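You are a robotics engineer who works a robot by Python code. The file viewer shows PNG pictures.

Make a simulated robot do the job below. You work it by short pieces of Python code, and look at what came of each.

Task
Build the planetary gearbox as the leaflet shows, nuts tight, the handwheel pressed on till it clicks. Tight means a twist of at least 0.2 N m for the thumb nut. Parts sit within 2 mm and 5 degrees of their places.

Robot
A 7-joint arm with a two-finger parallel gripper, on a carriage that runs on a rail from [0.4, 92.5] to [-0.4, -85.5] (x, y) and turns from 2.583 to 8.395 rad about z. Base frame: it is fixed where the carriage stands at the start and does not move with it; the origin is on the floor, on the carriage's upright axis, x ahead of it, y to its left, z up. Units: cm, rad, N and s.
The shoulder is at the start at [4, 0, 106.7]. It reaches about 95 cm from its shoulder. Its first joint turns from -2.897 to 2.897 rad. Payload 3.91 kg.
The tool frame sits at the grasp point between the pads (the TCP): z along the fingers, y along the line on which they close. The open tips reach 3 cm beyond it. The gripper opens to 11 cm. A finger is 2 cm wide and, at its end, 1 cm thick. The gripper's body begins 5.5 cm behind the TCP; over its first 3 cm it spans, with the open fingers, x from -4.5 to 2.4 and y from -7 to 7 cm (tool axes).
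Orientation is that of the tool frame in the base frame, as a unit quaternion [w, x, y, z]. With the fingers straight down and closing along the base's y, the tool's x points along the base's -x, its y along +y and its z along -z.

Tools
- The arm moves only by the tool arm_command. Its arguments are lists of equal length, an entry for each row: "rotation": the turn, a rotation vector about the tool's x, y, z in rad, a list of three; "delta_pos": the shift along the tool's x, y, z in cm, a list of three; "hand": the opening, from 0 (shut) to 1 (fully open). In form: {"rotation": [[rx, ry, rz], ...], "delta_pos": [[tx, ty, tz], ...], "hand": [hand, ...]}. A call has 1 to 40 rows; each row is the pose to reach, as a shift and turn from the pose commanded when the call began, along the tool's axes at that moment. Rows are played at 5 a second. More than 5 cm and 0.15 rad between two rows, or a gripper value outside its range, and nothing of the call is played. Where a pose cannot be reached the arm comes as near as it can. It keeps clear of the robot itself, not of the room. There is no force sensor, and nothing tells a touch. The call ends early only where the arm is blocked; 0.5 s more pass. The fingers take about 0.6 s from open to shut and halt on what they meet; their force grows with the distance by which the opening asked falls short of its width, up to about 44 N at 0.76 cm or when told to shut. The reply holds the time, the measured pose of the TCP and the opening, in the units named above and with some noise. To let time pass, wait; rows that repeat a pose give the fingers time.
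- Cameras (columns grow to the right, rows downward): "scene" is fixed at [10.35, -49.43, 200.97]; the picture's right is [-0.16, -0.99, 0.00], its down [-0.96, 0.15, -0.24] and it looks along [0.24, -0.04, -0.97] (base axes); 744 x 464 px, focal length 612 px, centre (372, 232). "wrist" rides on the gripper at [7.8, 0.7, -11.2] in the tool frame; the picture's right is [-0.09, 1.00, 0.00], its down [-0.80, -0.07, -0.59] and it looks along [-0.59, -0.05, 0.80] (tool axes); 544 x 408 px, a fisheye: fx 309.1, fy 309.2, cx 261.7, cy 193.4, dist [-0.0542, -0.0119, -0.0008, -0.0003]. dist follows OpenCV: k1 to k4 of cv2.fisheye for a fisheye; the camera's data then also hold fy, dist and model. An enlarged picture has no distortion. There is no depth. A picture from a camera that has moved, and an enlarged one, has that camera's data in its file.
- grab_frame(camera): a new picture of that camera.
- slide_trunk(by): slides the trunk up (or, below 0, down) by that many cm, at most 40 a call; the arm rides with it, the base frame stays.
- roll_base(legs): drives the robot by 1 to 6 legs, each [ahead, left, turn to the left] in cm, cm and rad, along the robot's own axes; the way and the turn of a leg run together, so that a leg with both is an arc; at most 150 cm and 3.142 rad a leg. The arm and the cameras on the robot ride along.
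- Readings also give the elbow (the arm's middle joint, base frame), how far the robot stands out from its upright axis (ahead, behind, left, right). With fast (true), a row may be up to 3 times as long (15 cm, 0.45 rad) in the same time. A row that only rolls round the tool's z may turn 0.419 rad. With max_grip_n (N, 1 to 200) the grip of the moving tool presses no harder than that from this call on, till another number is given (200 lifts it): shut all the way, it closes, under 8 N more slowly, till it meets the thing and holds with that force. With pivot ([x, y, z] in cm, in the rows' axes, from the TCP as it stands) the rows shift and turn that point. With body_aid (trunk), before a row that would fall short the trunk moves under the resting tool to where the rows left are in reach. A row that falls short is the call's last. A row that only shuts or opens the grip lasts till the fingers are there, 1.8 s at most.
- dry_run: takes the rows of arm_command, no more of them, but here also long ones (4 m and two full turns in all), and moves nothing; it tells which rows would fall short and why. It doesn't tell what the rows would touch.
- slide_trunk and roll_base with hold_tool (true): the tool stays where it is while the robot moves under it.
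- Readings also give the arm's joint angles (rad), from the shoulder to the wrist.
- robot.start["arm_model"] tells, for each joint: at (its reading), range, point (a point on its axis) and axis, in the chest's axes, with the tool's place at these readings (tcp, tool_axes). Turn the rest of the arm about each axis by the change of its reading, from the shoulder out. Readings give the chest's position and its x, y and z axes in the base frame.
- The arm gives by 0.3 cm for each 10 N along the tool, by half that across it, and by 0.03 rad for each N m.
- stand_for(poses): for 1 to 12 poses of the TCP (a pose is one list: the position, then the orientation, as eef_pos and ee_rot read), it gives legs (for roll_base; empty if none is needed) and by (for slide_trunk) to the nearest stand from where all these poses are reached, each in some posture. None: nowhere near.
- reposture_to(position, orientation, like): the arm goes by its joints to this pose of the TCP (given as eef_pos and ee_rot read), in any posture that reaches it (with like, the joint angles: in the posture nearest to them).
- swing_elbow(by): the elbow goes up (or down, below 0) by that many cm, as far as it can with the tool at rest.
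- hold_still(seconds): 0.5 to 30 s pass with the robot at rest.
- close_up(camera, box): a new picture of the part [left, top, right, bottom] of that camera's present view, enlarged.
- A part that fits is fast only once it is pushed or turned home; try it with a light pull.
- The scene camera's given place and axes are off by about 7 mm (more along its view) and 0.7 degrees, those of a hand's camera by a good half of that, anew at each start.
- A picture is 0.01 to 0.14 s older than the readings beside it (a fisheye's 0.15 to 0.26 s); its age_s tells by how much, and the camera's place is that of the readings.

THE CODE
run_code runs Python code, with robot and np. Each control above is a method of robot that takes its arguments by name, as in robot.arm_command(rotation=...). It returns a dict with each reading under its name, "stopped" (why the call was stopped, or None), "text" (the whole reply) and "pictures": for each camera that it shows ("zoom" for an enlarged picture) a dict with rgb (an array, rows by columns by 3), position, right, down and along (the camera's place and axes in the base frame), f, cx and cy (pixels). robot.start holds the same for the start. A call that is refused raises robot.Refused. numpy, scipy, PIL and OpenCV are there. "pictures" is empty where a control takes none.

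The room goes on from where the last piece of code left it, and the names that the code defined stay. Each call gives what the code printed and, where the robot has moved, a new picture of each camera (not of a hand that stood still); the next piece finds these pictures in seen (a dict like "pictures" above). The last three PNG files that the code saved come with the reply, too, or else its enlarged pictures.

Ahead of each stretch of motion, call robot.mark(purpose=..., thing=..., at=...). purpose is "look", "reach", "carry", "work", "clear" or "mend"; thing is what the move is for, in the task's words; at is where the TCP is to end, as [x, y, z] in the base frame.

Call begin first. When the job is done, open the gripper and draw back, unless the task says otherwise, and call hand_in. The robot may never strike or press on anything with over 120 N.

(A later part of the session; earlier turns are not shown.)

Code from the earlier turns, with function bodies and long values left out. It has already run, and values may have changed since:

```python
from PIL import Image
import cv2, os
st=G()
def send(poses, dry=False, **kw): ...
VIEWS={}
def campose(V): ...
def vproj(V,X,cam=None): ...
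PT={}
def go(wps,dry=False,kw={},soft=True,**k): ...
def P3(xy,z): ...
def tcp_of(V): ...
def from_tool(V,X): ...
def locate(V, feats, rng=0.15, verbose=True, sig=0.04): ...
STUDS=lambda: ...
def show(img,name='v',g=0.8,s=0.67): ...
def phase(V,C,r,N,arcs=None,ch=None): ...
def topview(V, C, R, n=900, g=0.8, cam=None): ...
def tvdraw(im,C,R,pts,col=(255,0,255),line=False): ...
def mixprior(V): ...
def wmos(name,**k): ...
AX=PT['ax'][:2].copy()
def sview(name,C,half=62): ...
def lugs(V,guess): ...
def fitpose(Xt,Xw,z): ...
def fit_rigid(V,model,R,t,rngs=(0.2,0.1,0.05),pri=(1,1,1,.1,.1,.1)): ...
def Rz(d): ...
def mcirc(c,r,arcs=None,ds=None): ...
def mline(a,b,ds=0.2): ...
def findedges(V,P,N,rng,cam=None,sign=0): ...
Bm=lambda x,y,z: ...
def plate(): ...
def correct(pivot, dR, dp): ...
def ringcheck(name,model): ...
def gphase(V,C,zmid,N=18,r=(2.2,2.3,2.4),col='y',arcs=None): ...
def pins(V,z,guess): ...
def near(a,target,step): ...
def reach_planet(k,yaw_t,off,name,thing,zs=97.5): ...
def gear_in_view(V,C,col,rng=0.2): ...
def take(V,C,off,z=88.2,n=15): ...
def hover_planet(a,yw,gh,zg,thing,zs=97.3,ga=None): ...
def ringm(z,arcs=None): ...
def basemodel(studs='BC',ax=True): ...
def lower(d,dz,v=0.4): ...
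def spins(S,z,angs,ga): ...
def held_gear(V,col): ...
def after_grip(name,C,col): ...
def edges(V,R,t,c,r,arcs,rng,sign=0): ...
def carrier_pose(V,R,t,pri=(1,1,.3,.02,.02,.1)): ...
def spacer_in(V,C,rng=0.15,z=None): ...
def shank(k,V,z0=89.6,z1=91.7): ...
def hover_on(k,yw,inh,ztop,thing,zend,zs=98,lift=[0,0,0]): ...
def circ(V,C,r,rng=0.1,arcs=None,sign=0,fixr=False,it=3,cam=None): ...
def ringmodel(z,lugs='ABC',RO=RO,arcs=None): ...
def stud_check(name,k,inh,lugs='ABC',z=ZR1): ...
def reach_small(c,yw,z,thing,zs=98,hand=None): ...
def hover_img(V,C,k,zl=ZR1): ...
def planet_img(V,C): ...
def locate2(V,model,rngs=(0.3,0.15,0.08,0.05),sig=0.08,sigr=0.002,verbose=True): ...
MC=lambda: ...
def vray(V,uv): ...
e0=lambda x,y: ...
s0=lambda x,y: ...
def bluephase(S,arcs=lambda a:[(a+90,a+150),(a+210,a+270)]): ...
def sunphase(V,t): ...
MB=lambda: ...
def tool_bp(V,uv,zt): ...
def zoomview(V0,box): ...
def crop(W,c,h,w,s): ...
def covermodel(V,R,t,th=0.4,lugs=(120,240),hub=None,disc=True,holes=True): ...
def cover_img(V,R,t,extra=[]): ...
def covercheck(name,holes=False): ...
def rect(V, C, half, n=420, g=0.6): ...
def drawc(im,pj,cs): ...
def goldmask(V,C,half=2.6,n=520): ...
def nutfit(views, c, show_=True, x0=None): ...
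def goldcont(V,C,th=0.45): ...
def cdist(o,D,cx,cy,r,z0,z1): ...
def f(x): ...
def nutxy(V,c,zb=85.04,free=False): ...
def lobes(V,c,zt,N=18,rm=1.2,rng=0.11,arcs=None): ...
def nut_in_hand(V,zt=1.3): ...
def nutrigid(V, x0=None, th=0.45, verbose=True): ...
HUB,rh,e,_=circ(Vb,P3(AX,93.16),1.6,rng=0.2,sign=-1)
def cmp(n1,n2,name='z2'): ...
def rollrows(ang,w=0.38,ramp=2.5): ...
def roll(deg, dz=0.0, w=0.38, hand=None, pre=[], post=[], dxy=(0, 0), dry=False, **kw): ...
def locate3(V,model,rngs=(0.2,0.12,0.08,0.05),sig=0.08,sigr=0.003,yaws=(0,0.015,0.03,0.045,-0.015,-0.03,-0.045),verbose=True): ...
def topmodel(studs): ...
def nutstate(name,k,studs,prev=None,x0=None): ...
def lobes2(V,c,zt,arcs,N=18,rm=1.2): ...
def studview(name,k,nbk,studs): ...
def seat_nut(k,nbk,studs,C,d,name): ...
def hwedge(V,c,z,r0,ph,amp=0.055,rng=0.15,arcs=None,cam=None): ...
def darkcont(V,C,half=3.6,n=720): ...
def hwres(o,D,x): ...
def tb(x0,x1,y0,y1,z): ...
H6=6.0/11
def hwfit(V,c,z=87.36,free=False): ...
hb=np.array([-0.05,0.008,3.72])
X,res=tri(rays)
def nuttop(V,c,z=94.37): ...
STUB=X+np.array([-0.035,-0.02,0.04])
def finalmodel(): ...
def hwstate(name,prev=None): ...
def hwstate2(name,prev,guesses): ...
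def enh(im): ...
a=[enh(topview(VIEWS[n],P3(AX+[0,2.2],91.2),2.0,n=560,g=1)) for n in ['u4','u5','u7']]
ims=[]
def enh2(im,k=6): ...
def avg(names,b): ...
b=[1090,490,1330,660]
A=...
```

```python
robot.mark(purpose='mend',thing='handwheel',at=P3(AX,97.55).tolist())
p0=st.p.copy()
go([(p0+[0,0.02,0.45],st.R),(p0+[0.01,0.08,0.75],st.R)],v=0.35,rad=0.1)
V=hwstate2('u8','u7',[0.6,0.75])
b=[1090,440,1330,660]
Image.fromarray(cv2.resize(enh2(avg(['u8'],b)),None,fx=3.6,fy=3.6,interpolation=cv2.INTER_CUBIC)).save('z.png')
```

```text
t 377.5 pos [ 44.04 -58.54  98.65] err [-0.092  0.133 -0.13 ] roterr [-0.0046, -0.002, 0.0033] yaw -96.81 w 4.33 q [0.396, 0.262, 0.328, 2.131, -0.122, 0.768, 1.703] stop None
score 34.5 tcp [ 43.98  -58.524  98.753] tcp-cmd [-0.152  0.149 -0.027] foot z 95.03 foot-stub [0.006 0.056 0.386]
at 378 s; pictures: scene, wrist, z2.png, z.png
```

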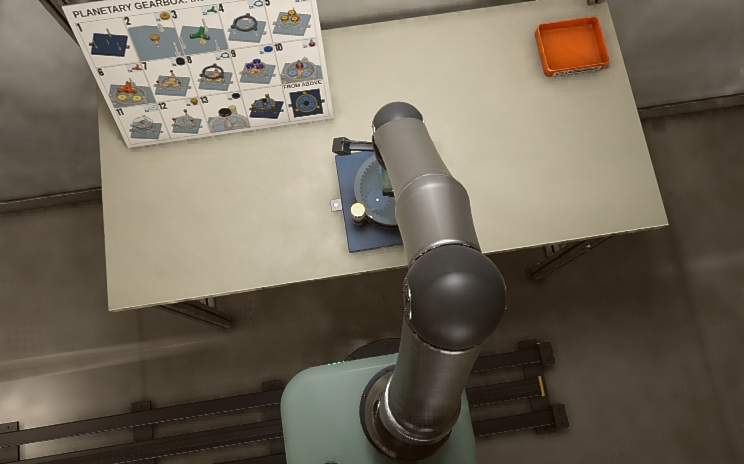

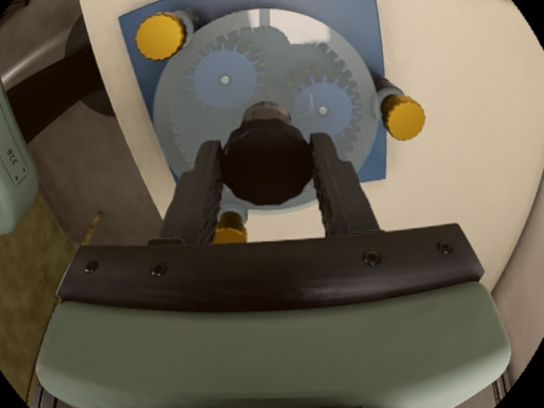

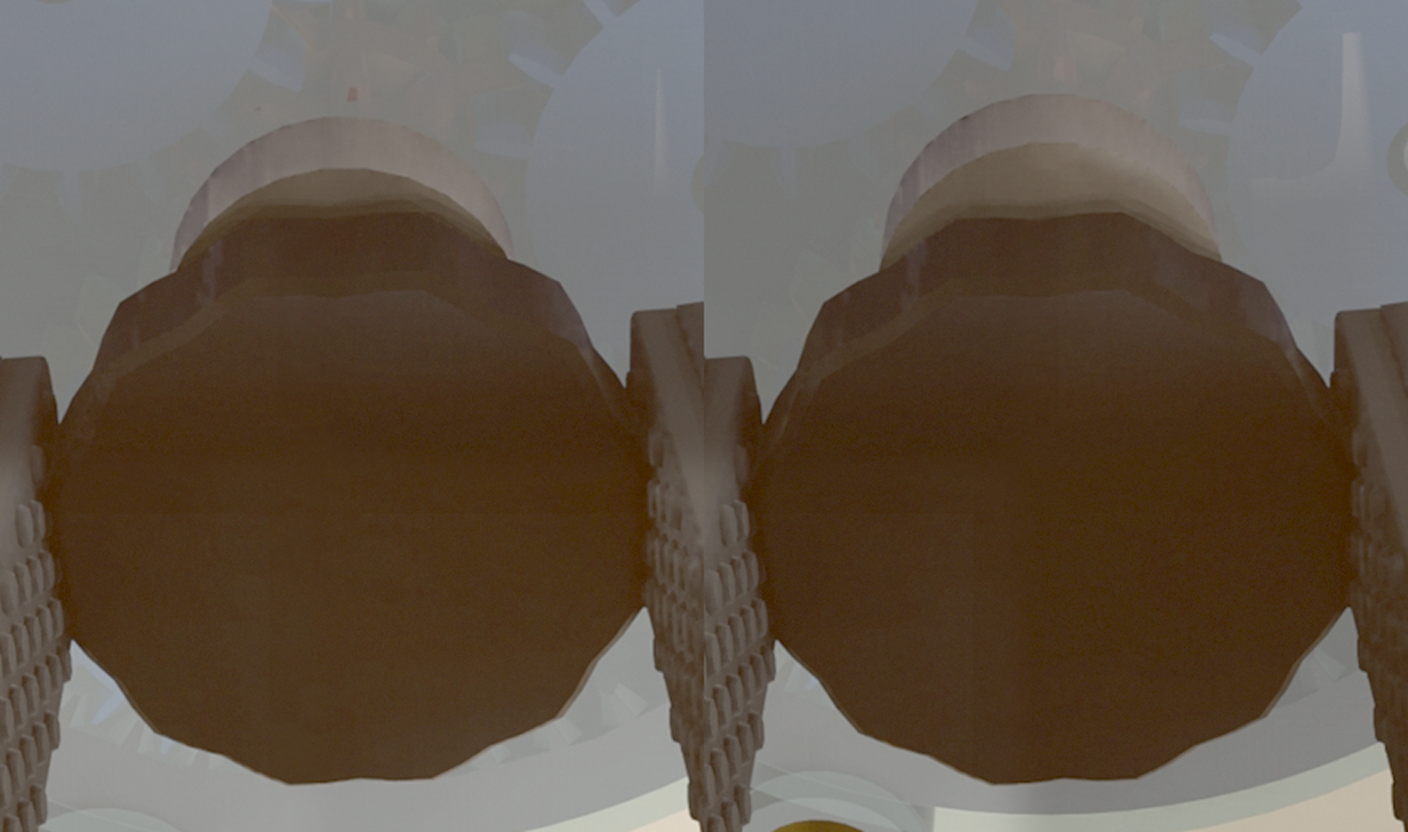

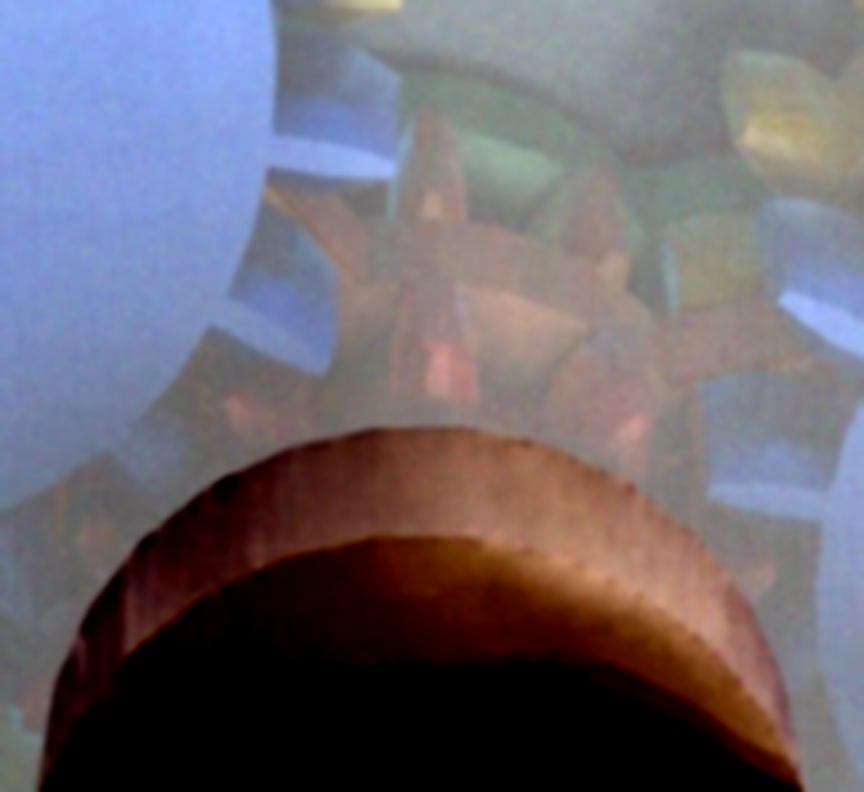

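```python
p0=st.p.copy()
go([(p0+[0.02,0.035,-0.2],st.R),(p0+[0.02,0.035,-1.08],st.R)],v=0.3,rad=0.08)
V=hwstate2('u9','u4',[0,-0.1])
robot.mark(purpose='work',thing='handwheel',at=P3(AX,97.5).tolist())
prev='u9'
for i,dz in enumerate([0.2,0.25]):
    send([(st.p+[0,0,-dz*t],st.R,0) for t in (0.6,0.97,1.0)])
    V=hwstate2('u10_%d'%i,prev,[0,-0.1]); prev='u10_%d'%i
```

```text
t 379.0 pos [ 44.14 -58.66  97.69] err [-0.012 -0.022 -0.01 ] roterr [-0.0046, -0.002, 0.0005] yaw -96.97 w 4.33 q [0.436, 0.288, 0.377, 2.138, -0.155, 0.742, 1.735] stop None
score 33.0 tcp [ 44.032 -58.503  97.69 ] tcp-cmd [-0.12   0.135 -0.01 ] foot z 93.97 foot-stub [ 0.058  0.075 -0.676]
t 379.7 pos [ 44.16 -58.52  97.68] err [0.008 0.118 0.18 ] roterr [-0.002, -0.005, 0.0033] yaw -96.81 w 4.33 q [0.433, 0.29, 0.375, 2.14, -0.157, 0.738, 1.737] stop None
score 33.6 tcp [ 44.027 -58.479  97.587] tcp-cmd [-0.125  0.159  0.087] foot z 93.87 foot-stub [ 0.055  0.105 -0.78 ]
t 380.5 pos [ 44.16 -58.52  97.67] err [0.008 0.118 0.42 ] roterr [-0.0048, -0.0048, 0.0005] yaw -96.97 w 4.33 q [0.431, 0.29, 0.374, 2.14, -0.157, 0.738, 1.737] stop None
score 33.3 tcp [ 44.021 -58.489  97.582] tcp-cmd [-0.131  0.148  0.332] foot z 93.86 foot-stub [ 0.052  0.098 -0.785]
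at 381 s; pictures: scene, wrist, z2.png
```

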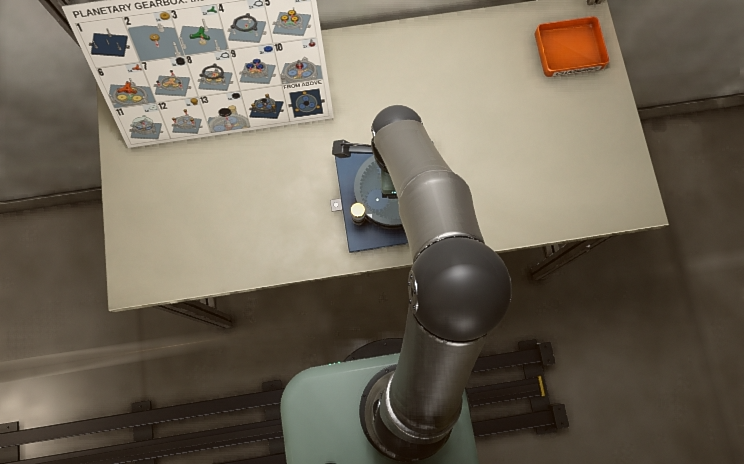

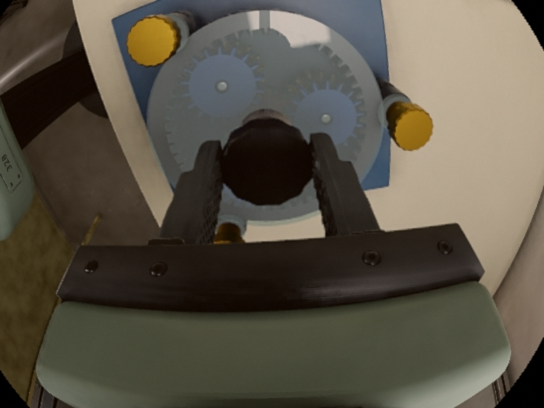

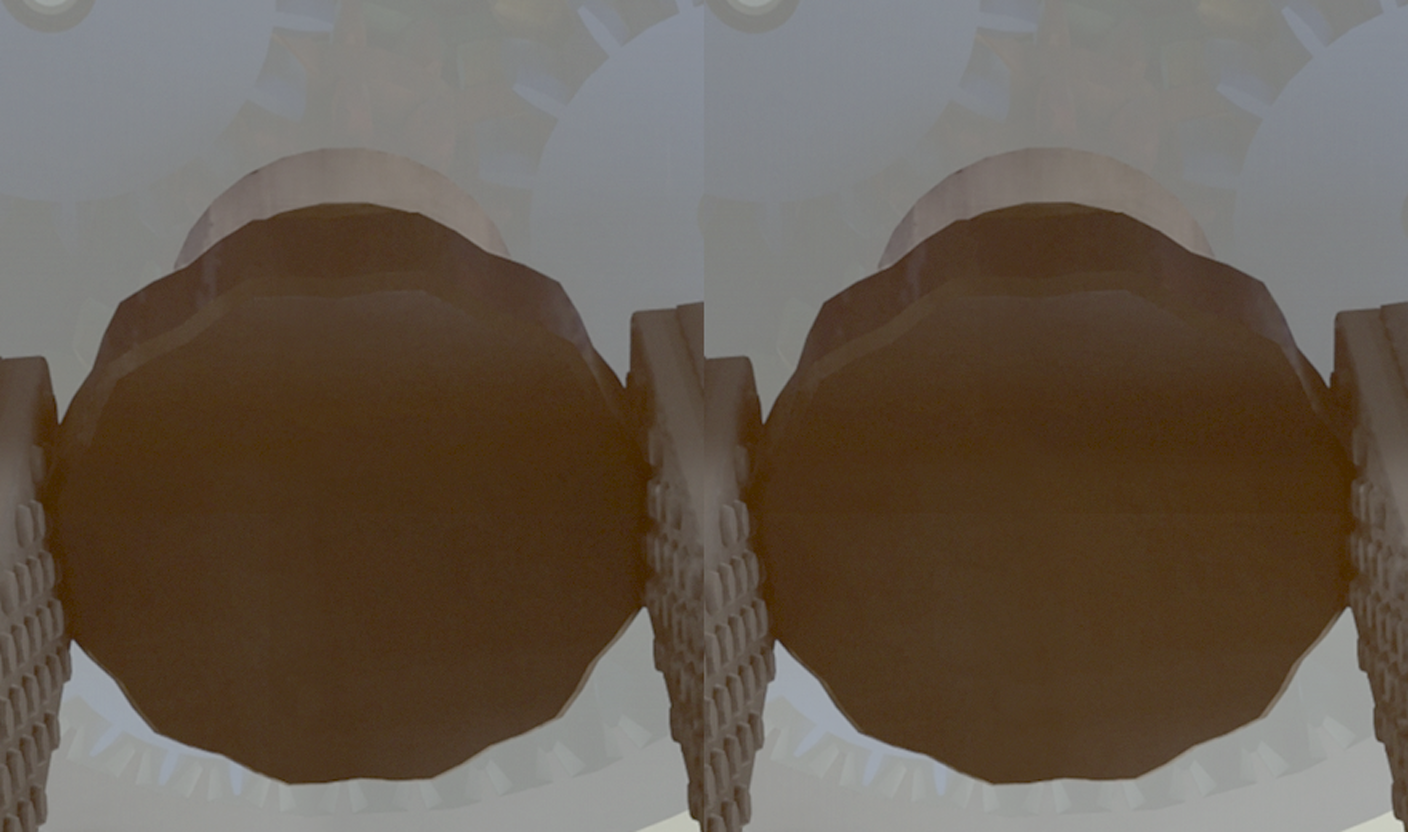

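```python
for i,dz in enumerate([0.55,0.45]):
    send([(st.p+[0,0,-dz*t],st.R,0) for t in (0.35,0.7,0.97,1.0)])
    V=hwstate2('u11_%d'%i,prev,[0,-0.1,-0.25]); prev='u11_%d'%i
c=from_tool(V,hb); print(hwfit(V,c[:2],z=c[2]+2.32,free=True), c[2]+2.32)
```

```text
t 381.4 pos [ 44.16 -58.53  97.67] err [0.008 0.108 0.97 ] roterr [-0.002, -0.005, 0.0033] yaw -96.81 w 4.33 q [0.431, 0.293, 0.372, 2.138, -0.157, 0.738, 1.737] stop None
score 33.5 tcp [ 44.027 -58.484  97.577] tcp-cmd [-0.125  0.154  0.877] foot z 93.86 foot-stub [ 0.06   0.1   -0.789]
t 382.3 pos [ 44.17 -58.52  97.66] err [0.018 0.118 1.41 ] roterr [-0.0048, -0.0048, 0.0033] yaw -96.81 w 4.33 q [0.429, 0.295, 0.372, 2.136, -0.159, 0.738, 1.737] stop None
score 33.6 tcp [ 44.033 -58.479  97.573] tcp-cmd [-0.119  0.159  1.323] foot z 93.85 foot-stub [ 0.066  0.103 -0.793]
(array([ 44.106, -58.212,  96.572,   6.219]), np.float64(0.3921450075087757)) 96.17343309579907
at 382 s; pictures: scene, wrist, z2.png
```

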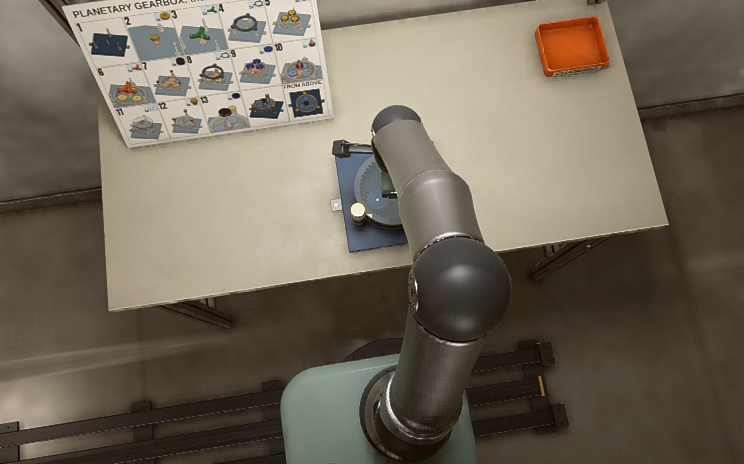

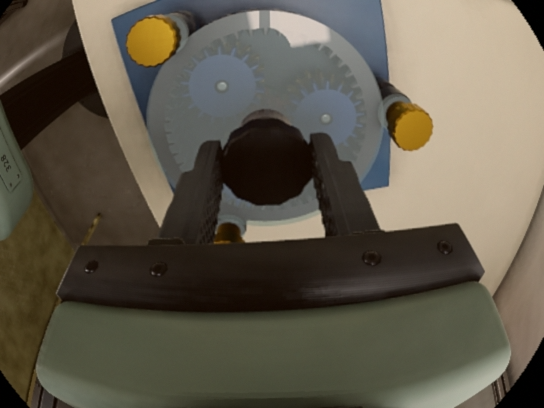

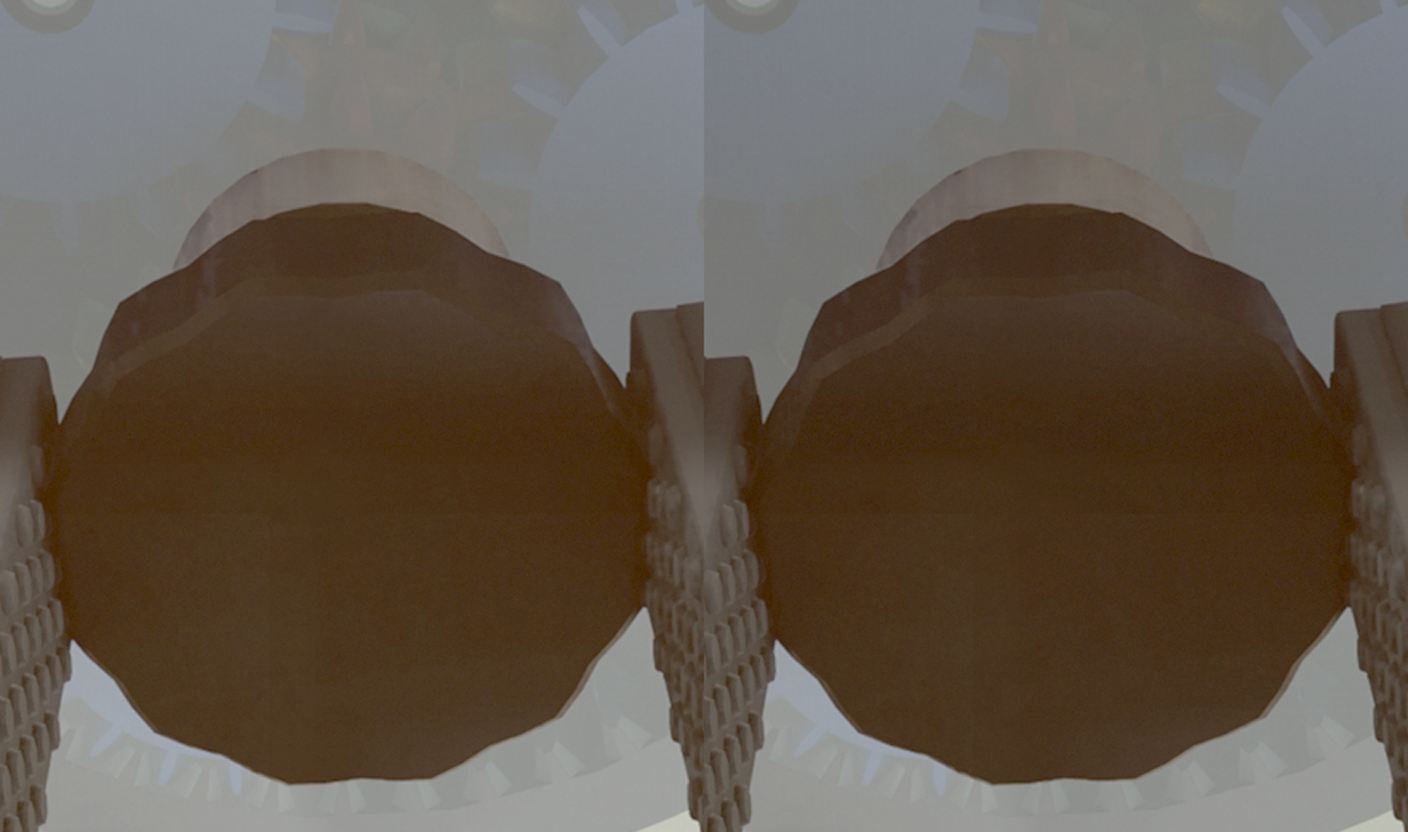

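```python
send([(st.p+[0,0,1.48*t],st.R,0) for t in (0.3,0.6,0.82,0.95,1.0,1.0)])
V=hwstate2('u12',prev,[0,0.1,0.2])
b=[1090,490,1330,660]
A=[cv2.resize(enh2(avg(n,b)),None,fx=3.6,fy=3.6,interpolation=cv2.INTER_CUBIC) for n in (['u11_0','u11_1','u10_1'],['u12'])]
Image.fromarray(np.hstack(A)).save('z.png')
```

```text
t 383.6 pos [ 44.16 -58.51  97.6 ] err [ 0.008  0.128 -0.13 ] roterr [0.001, -0.0024, 0.0018] yaw -96.89 w 4.33 q [0.431, 0.288, 0.37, 2.138, -0.148, 0.744, 1.724] stop None
score 32.9 tcp [ 44.002 -58.467  97.592] tcp-cmd [-0.15   0.171 -0.138] foot z 93.87 foot-stub [ 0.024  0.122 -0.774]
at 384 s; pictures: scene, wrist, z2.png, z.png
```

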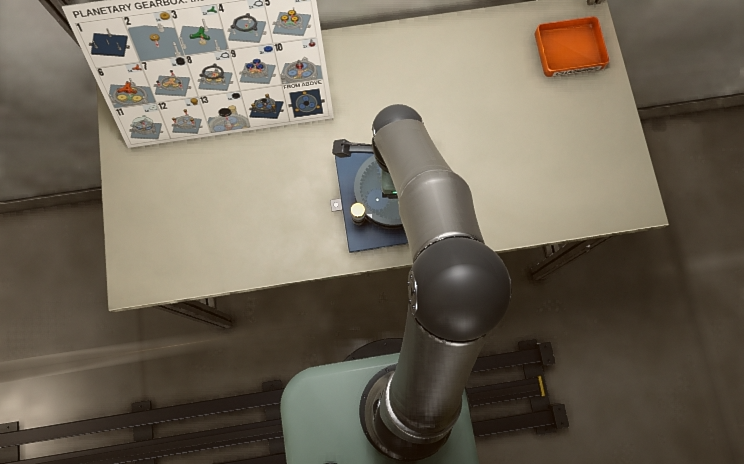

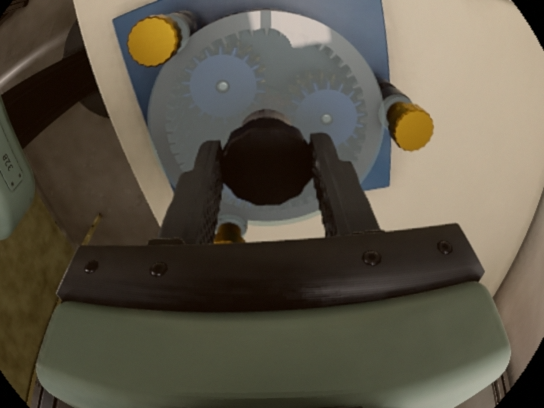

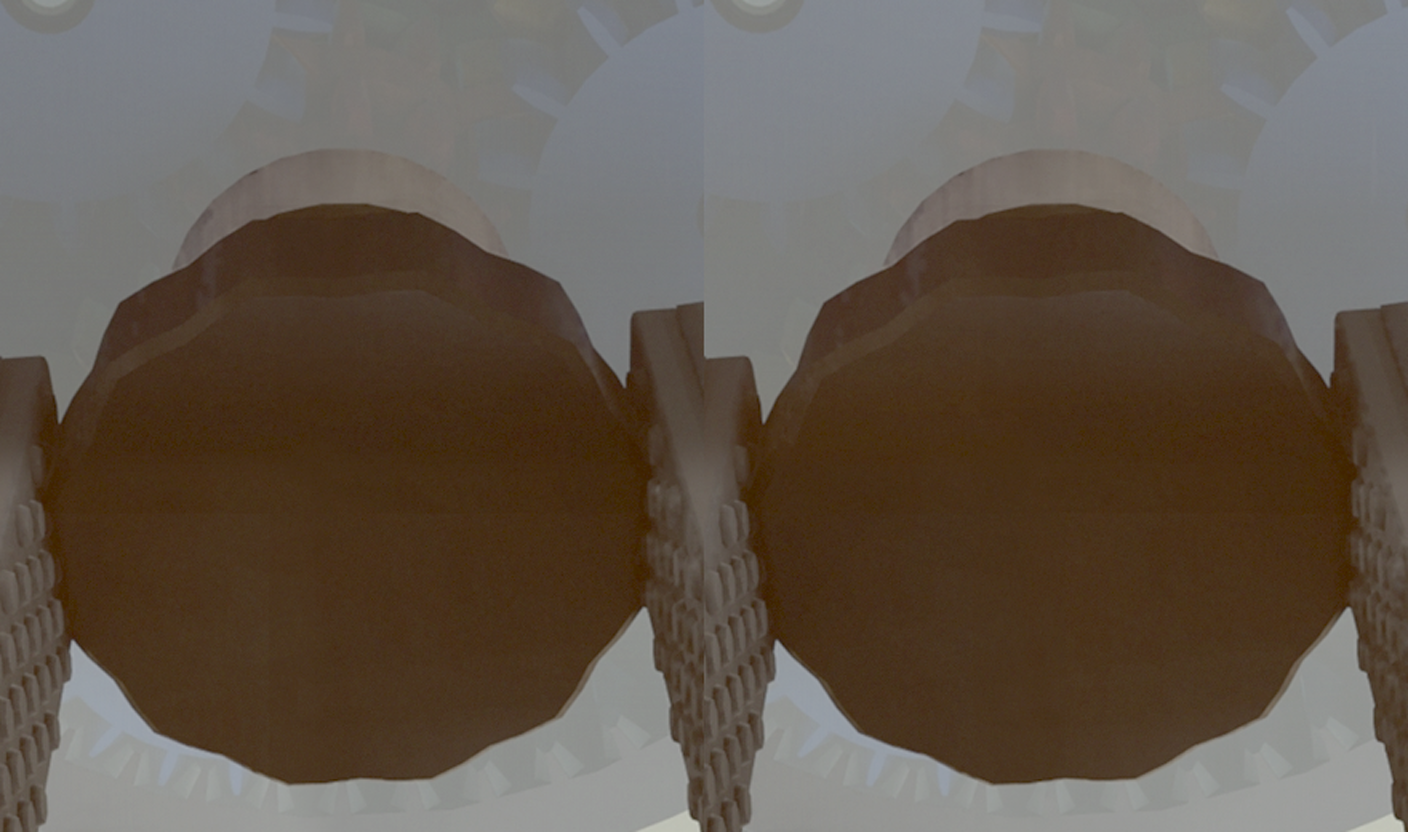

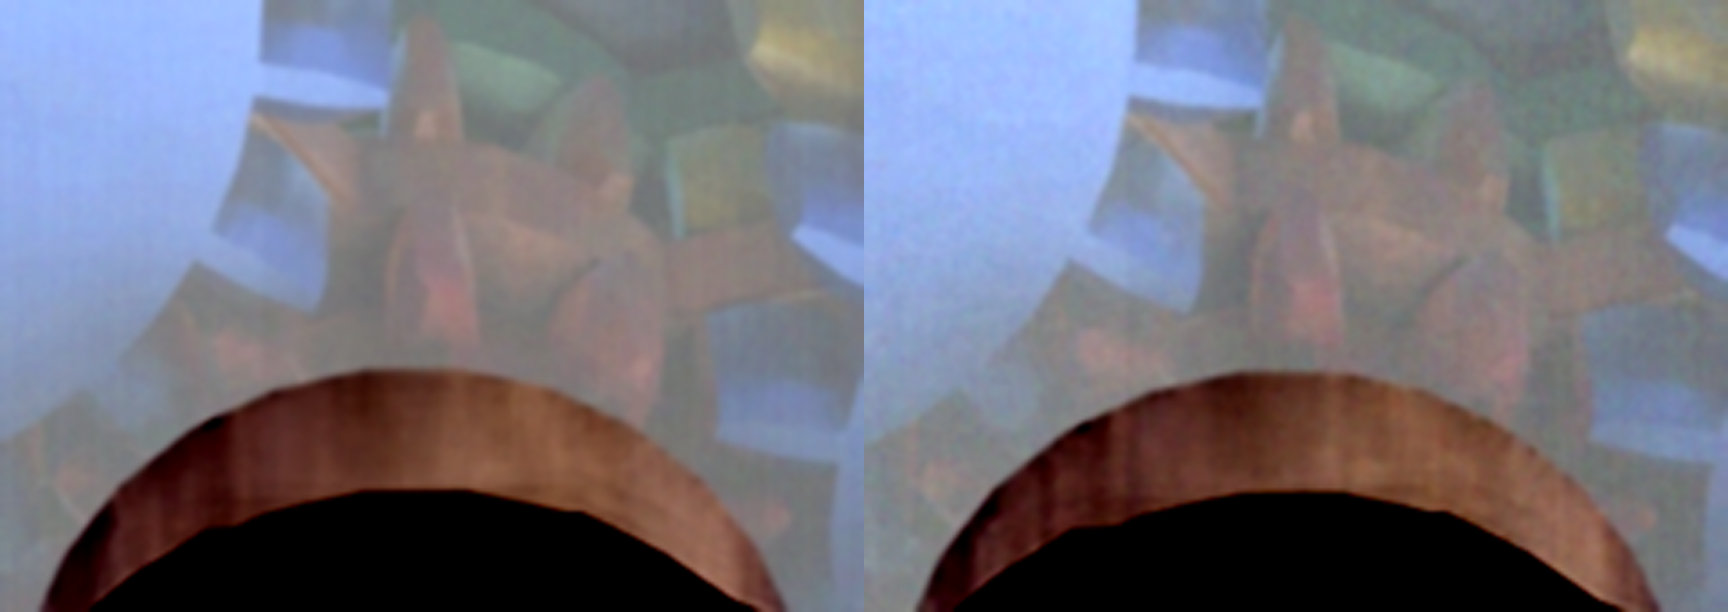

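```python
send([(st.p+[0,0,0.12*t],st.R,0) for t in (0.6,1.0,1.0)])
V=hwstate2('u13','u12',[0,0.1,0.25])
A=[cv2.resize(enh2(avg(n,b)),None,fx=3.6,fy=3.6,interpolation=cv2.INTER_CUBIC) for n in (['u12'],['u13'])]
Image.fromarray(np.hstack(A)).save('z.png')
```

```text
t 384.3 pos [ 44.18 -58.5   97.61] err [ 0.028  0.138 -0.24 ] roterr [-0.0031, -0.0007, 0.0033] yaw -96.81 w 4.33 q [0.429, 0.288, 0.37, 2.136, -0.152, 0.745, 1.73] stop None
score 33.4 tcp [ 44.027 -58.493  97.656] tcp-cmd [-0.125  0.145 -0.194] foot z 93.94 foot-stub [ 0.042  0.103 -0.711]
at 384 s; pictures: scene, wrist, z2.png, z.png
```

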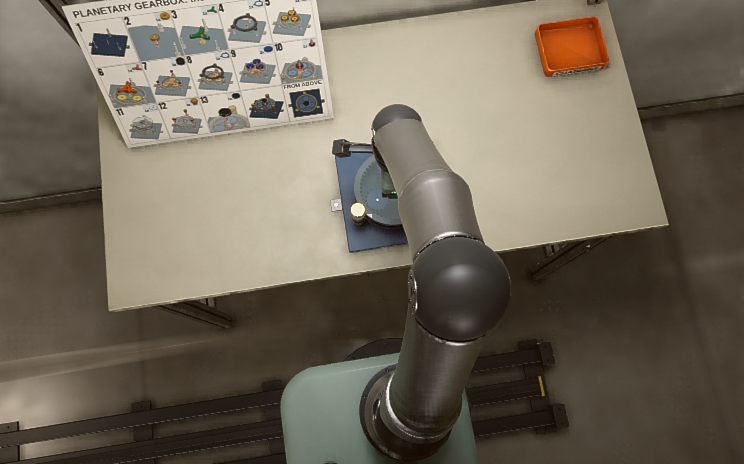

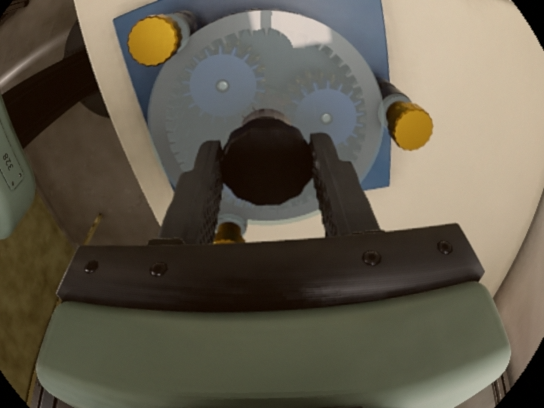

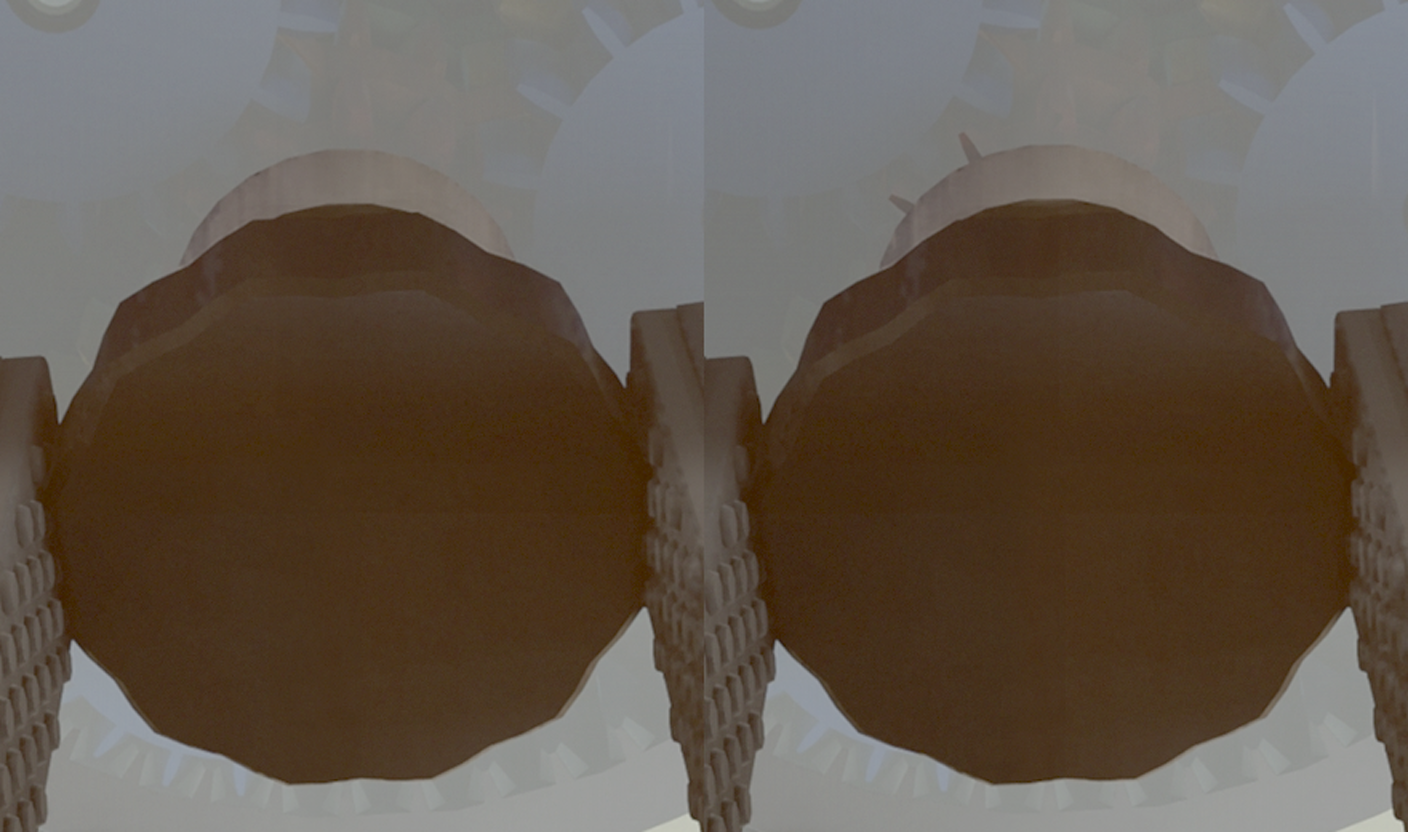

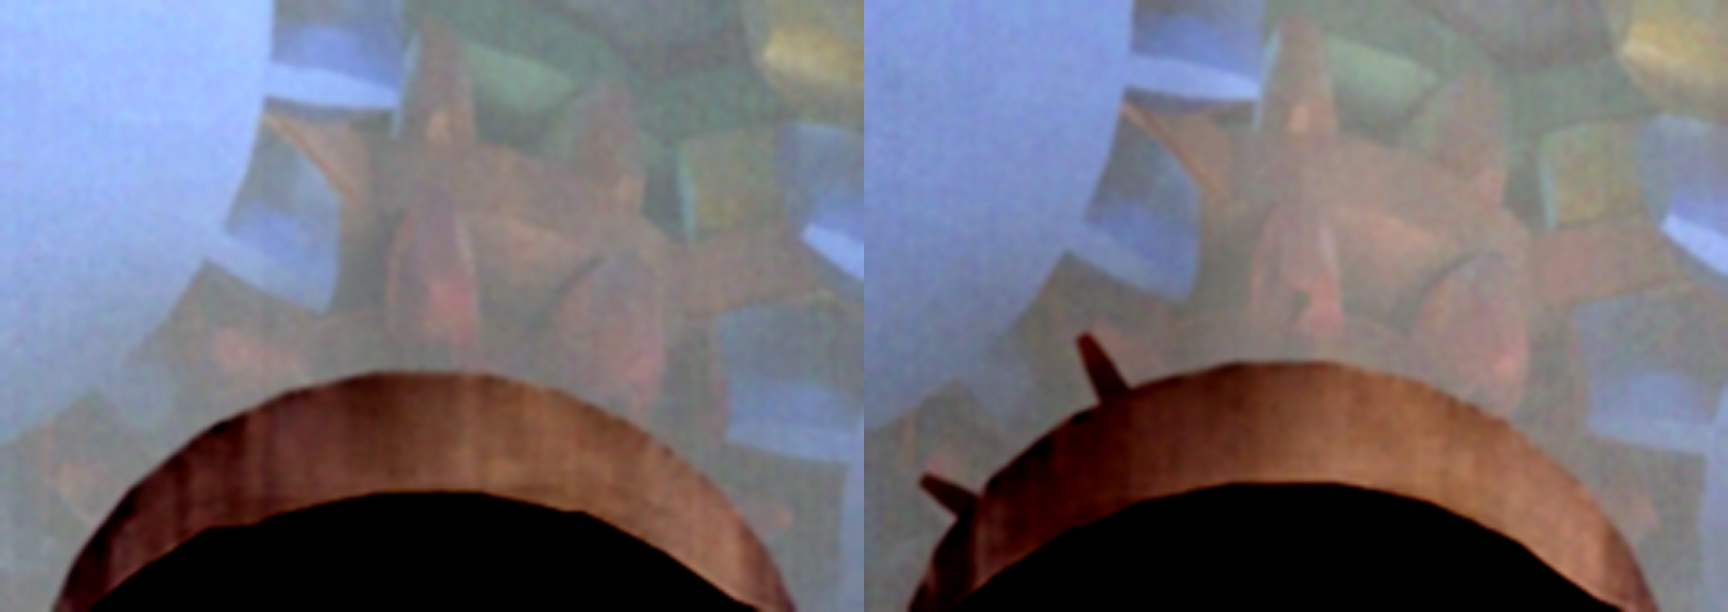

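```python
send([(st.p+[0,0,-0.45*t],st.R,0) for t in (0.45,0.85,1.0,1.0)])
V=hwstate2('u14','u12',[0,0.05])
robot.mark(purpose='clear',thing='handwheel',at=[40,-58.6,112])
send([(st.p.copy(),st.R.copy(),H6)])
V=hwstate2('u15','u14',[0,-0.15,-0.3])
x,e=hwfit(V,AX,z=96.18); print('handwheel top',x[:2]-AX,x[3],e)
A=[cv2.resize(enh2(avg(n,b)),None,fx=3.6,fy=3.6,interpolation=cv2.INTER_CUBIC) for n in (['u14'],['u15'])]
Image.fromarray(np.hstack(A)).save('z.png')
```

```text
t 385.2 pos [ 44.13 -58.59  97.64] err [-0.022  0.048  0.24 ] roterr [-0.0033, -0.0035, 0.0005] yaw -96.97 w 4.33 q [0.428, 0.29, 0.368, 2.14, -0.152, 0.74, 1.731] stop None
score 32.7 tcp [ 44.048 -58.514  97.592] tcp-cmd [-0.105  0.124  0.192] foot z 93.87 foot-stub [ 0.062  0.083 -0.775]
t 385.8 pos [ 44.13 -58.65  97.33] err [-0.022 -0.012 -0.07 ] roterr [-0.0033, -0.0035, 0.0005] yaw -96.97 w 6.04 q [0.428, 0.293, 0.365, 2.142, -0.155, 0.731, 1.731] stop None
score 31.7 tcp [ 44.014 -58.627  97.341] tcp-cmd [-0.139  0.011 -0.059] foot z 93.62 foot-stub [ 0.041 -0.035 -1.026]
handwheel top [-0.049  0.118] 5.794807721866796 0.5198992890389313
at 386 s; pictures: scene, wrist, z2.png, z.png
```

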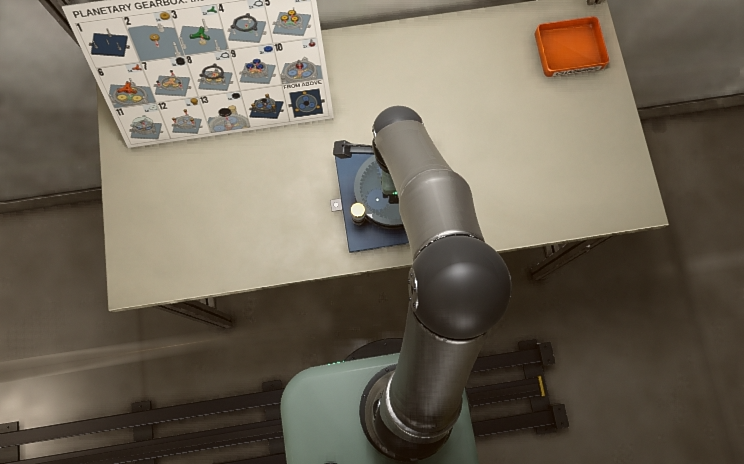

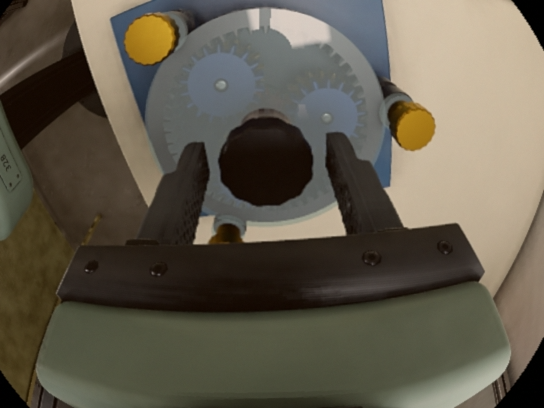

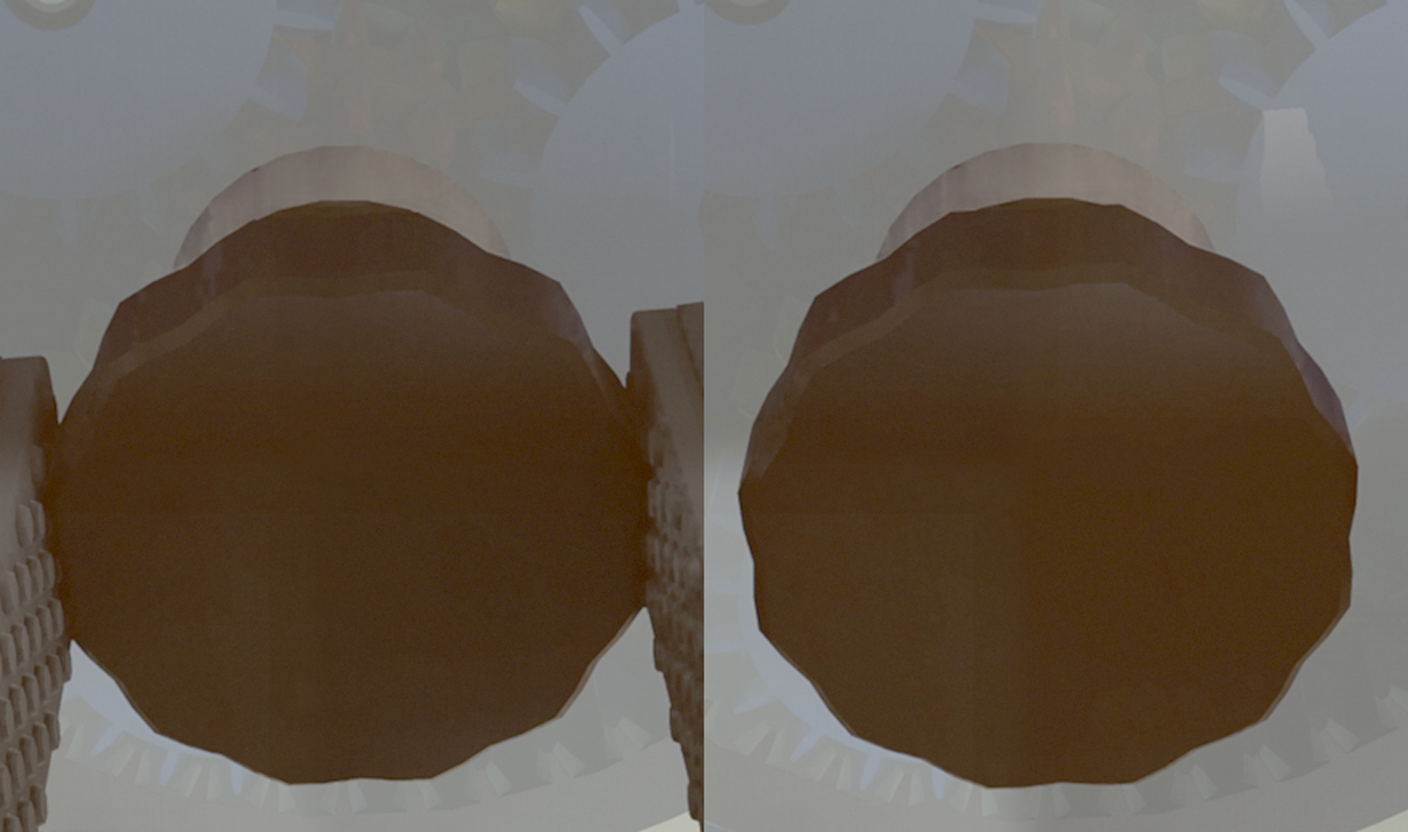

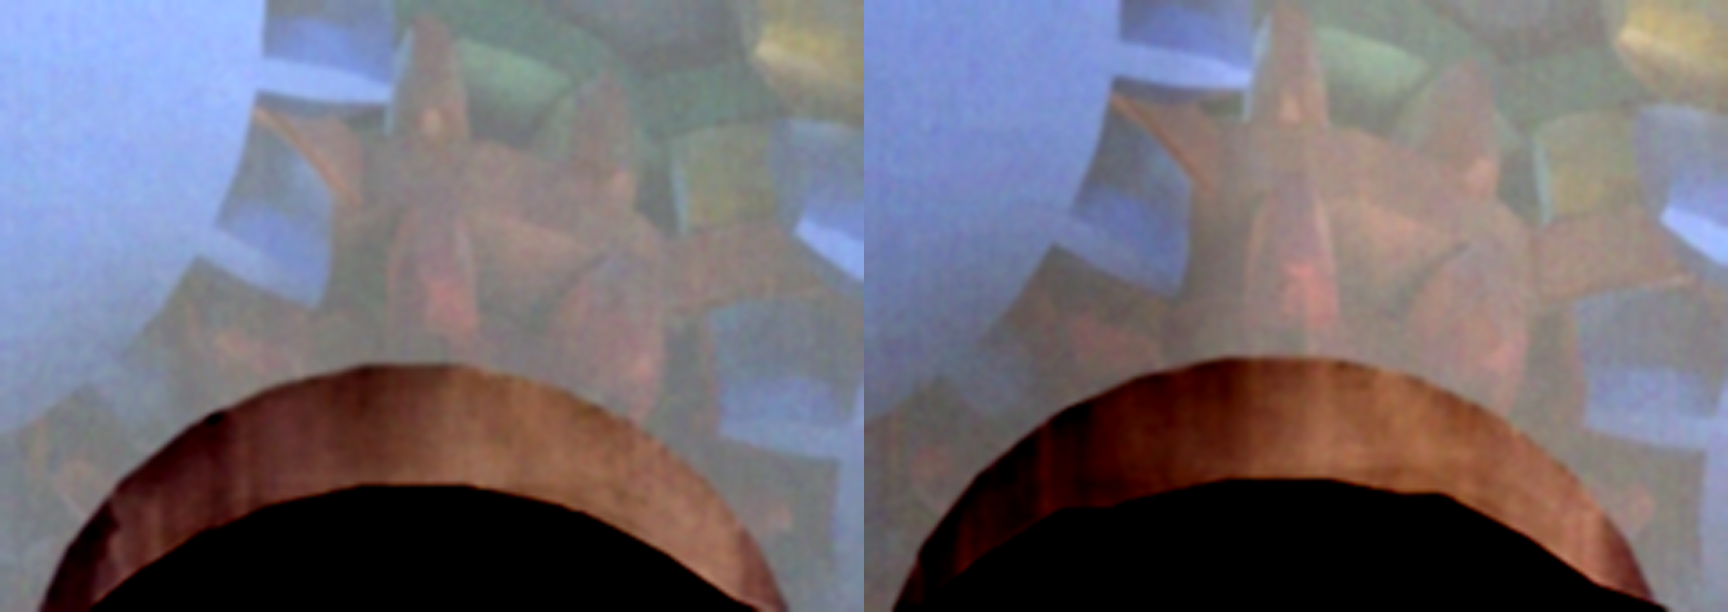

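```python
go([(P3(st.p,103),st.R),(P3([42.5,-57],113),st.R)],rad=2,hand=1.0,hspan=(0.3,0.9))
V=wmos('u16'); locate3(V,finalmodel(),yaws=(0,0.006,-0.006))
x,e=hwfit(V,AX,z=96.18); print('handwheel top',x[:2]-AX,e)
for k in 'ABC':
    bb=nuttop(V,PT['st'+k]); print(k,bb[1][:2]-PT['st'+k][:2],bb[1][2:],bb[2])
r=robot.close_up(camera='wrist',box=[170,0,370,190]); Image.fromarray(cv2.resize(r['pictures']['zoom']['rgb'],None,fx=1.7,fy=1.7,interpolation=cv2.INTER_CUBIC)).save('z.png')
```

```text
t 387.7 pos [ 42.51 -56.99 112.86] err [ 0.01  0.01 -0.14] roterr [-0.0018, -0.0022, -0.001] yaw -97.06 w 10.98 q [0.438, 0.021, 0.377, 1.972, -0.007, 1.154, 1.634] stop None
 loc 45.5 [(71, 0.6), (39, 0.4), (99, 0.3), (78, 0.4), (144, 0.2), (144, 0.3)] 
  tcp [ 42.304 -56.824 112.909] tcp-cmd [-0.196  0.176 -0.091] rot-cmd [-0.0067, -0.0092, 0.0029]
handwheel top [-0.061 -0.003] 0.485463914219335
A [-0.022  0.034] [4.107 1.226] 0.10039531300285348
B [-0.042  0.041] [3.818 1.223] 0.09805540812009851
C [-0.032  0.012] [6.383 1.22 ] 0.08598423678937417
at 388 s; pictures: scene, wrist, z.png
```

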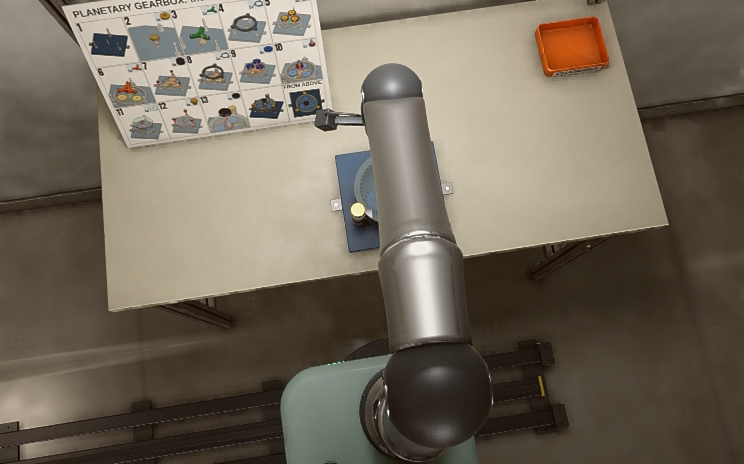

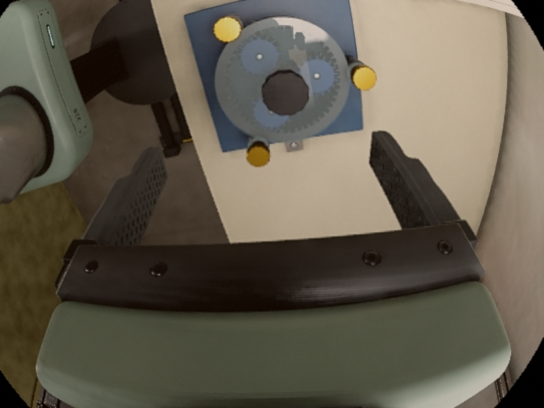

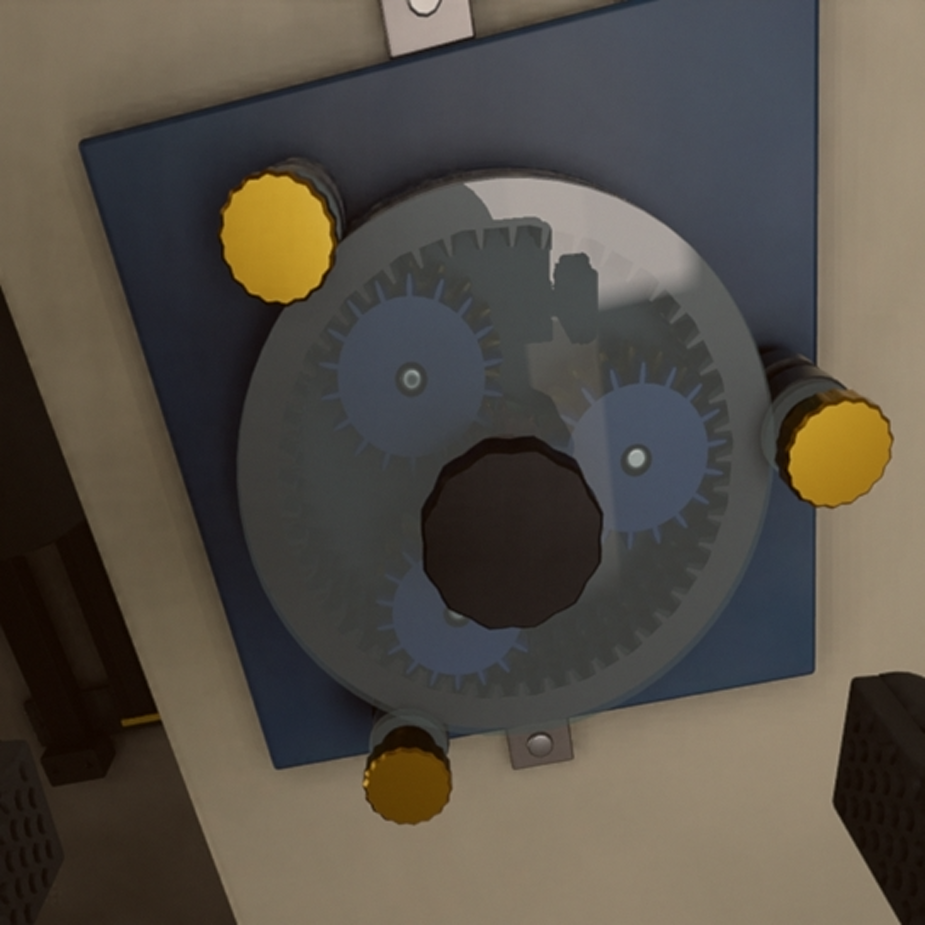

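Request:
hand_in()

```text
Handed in.
```

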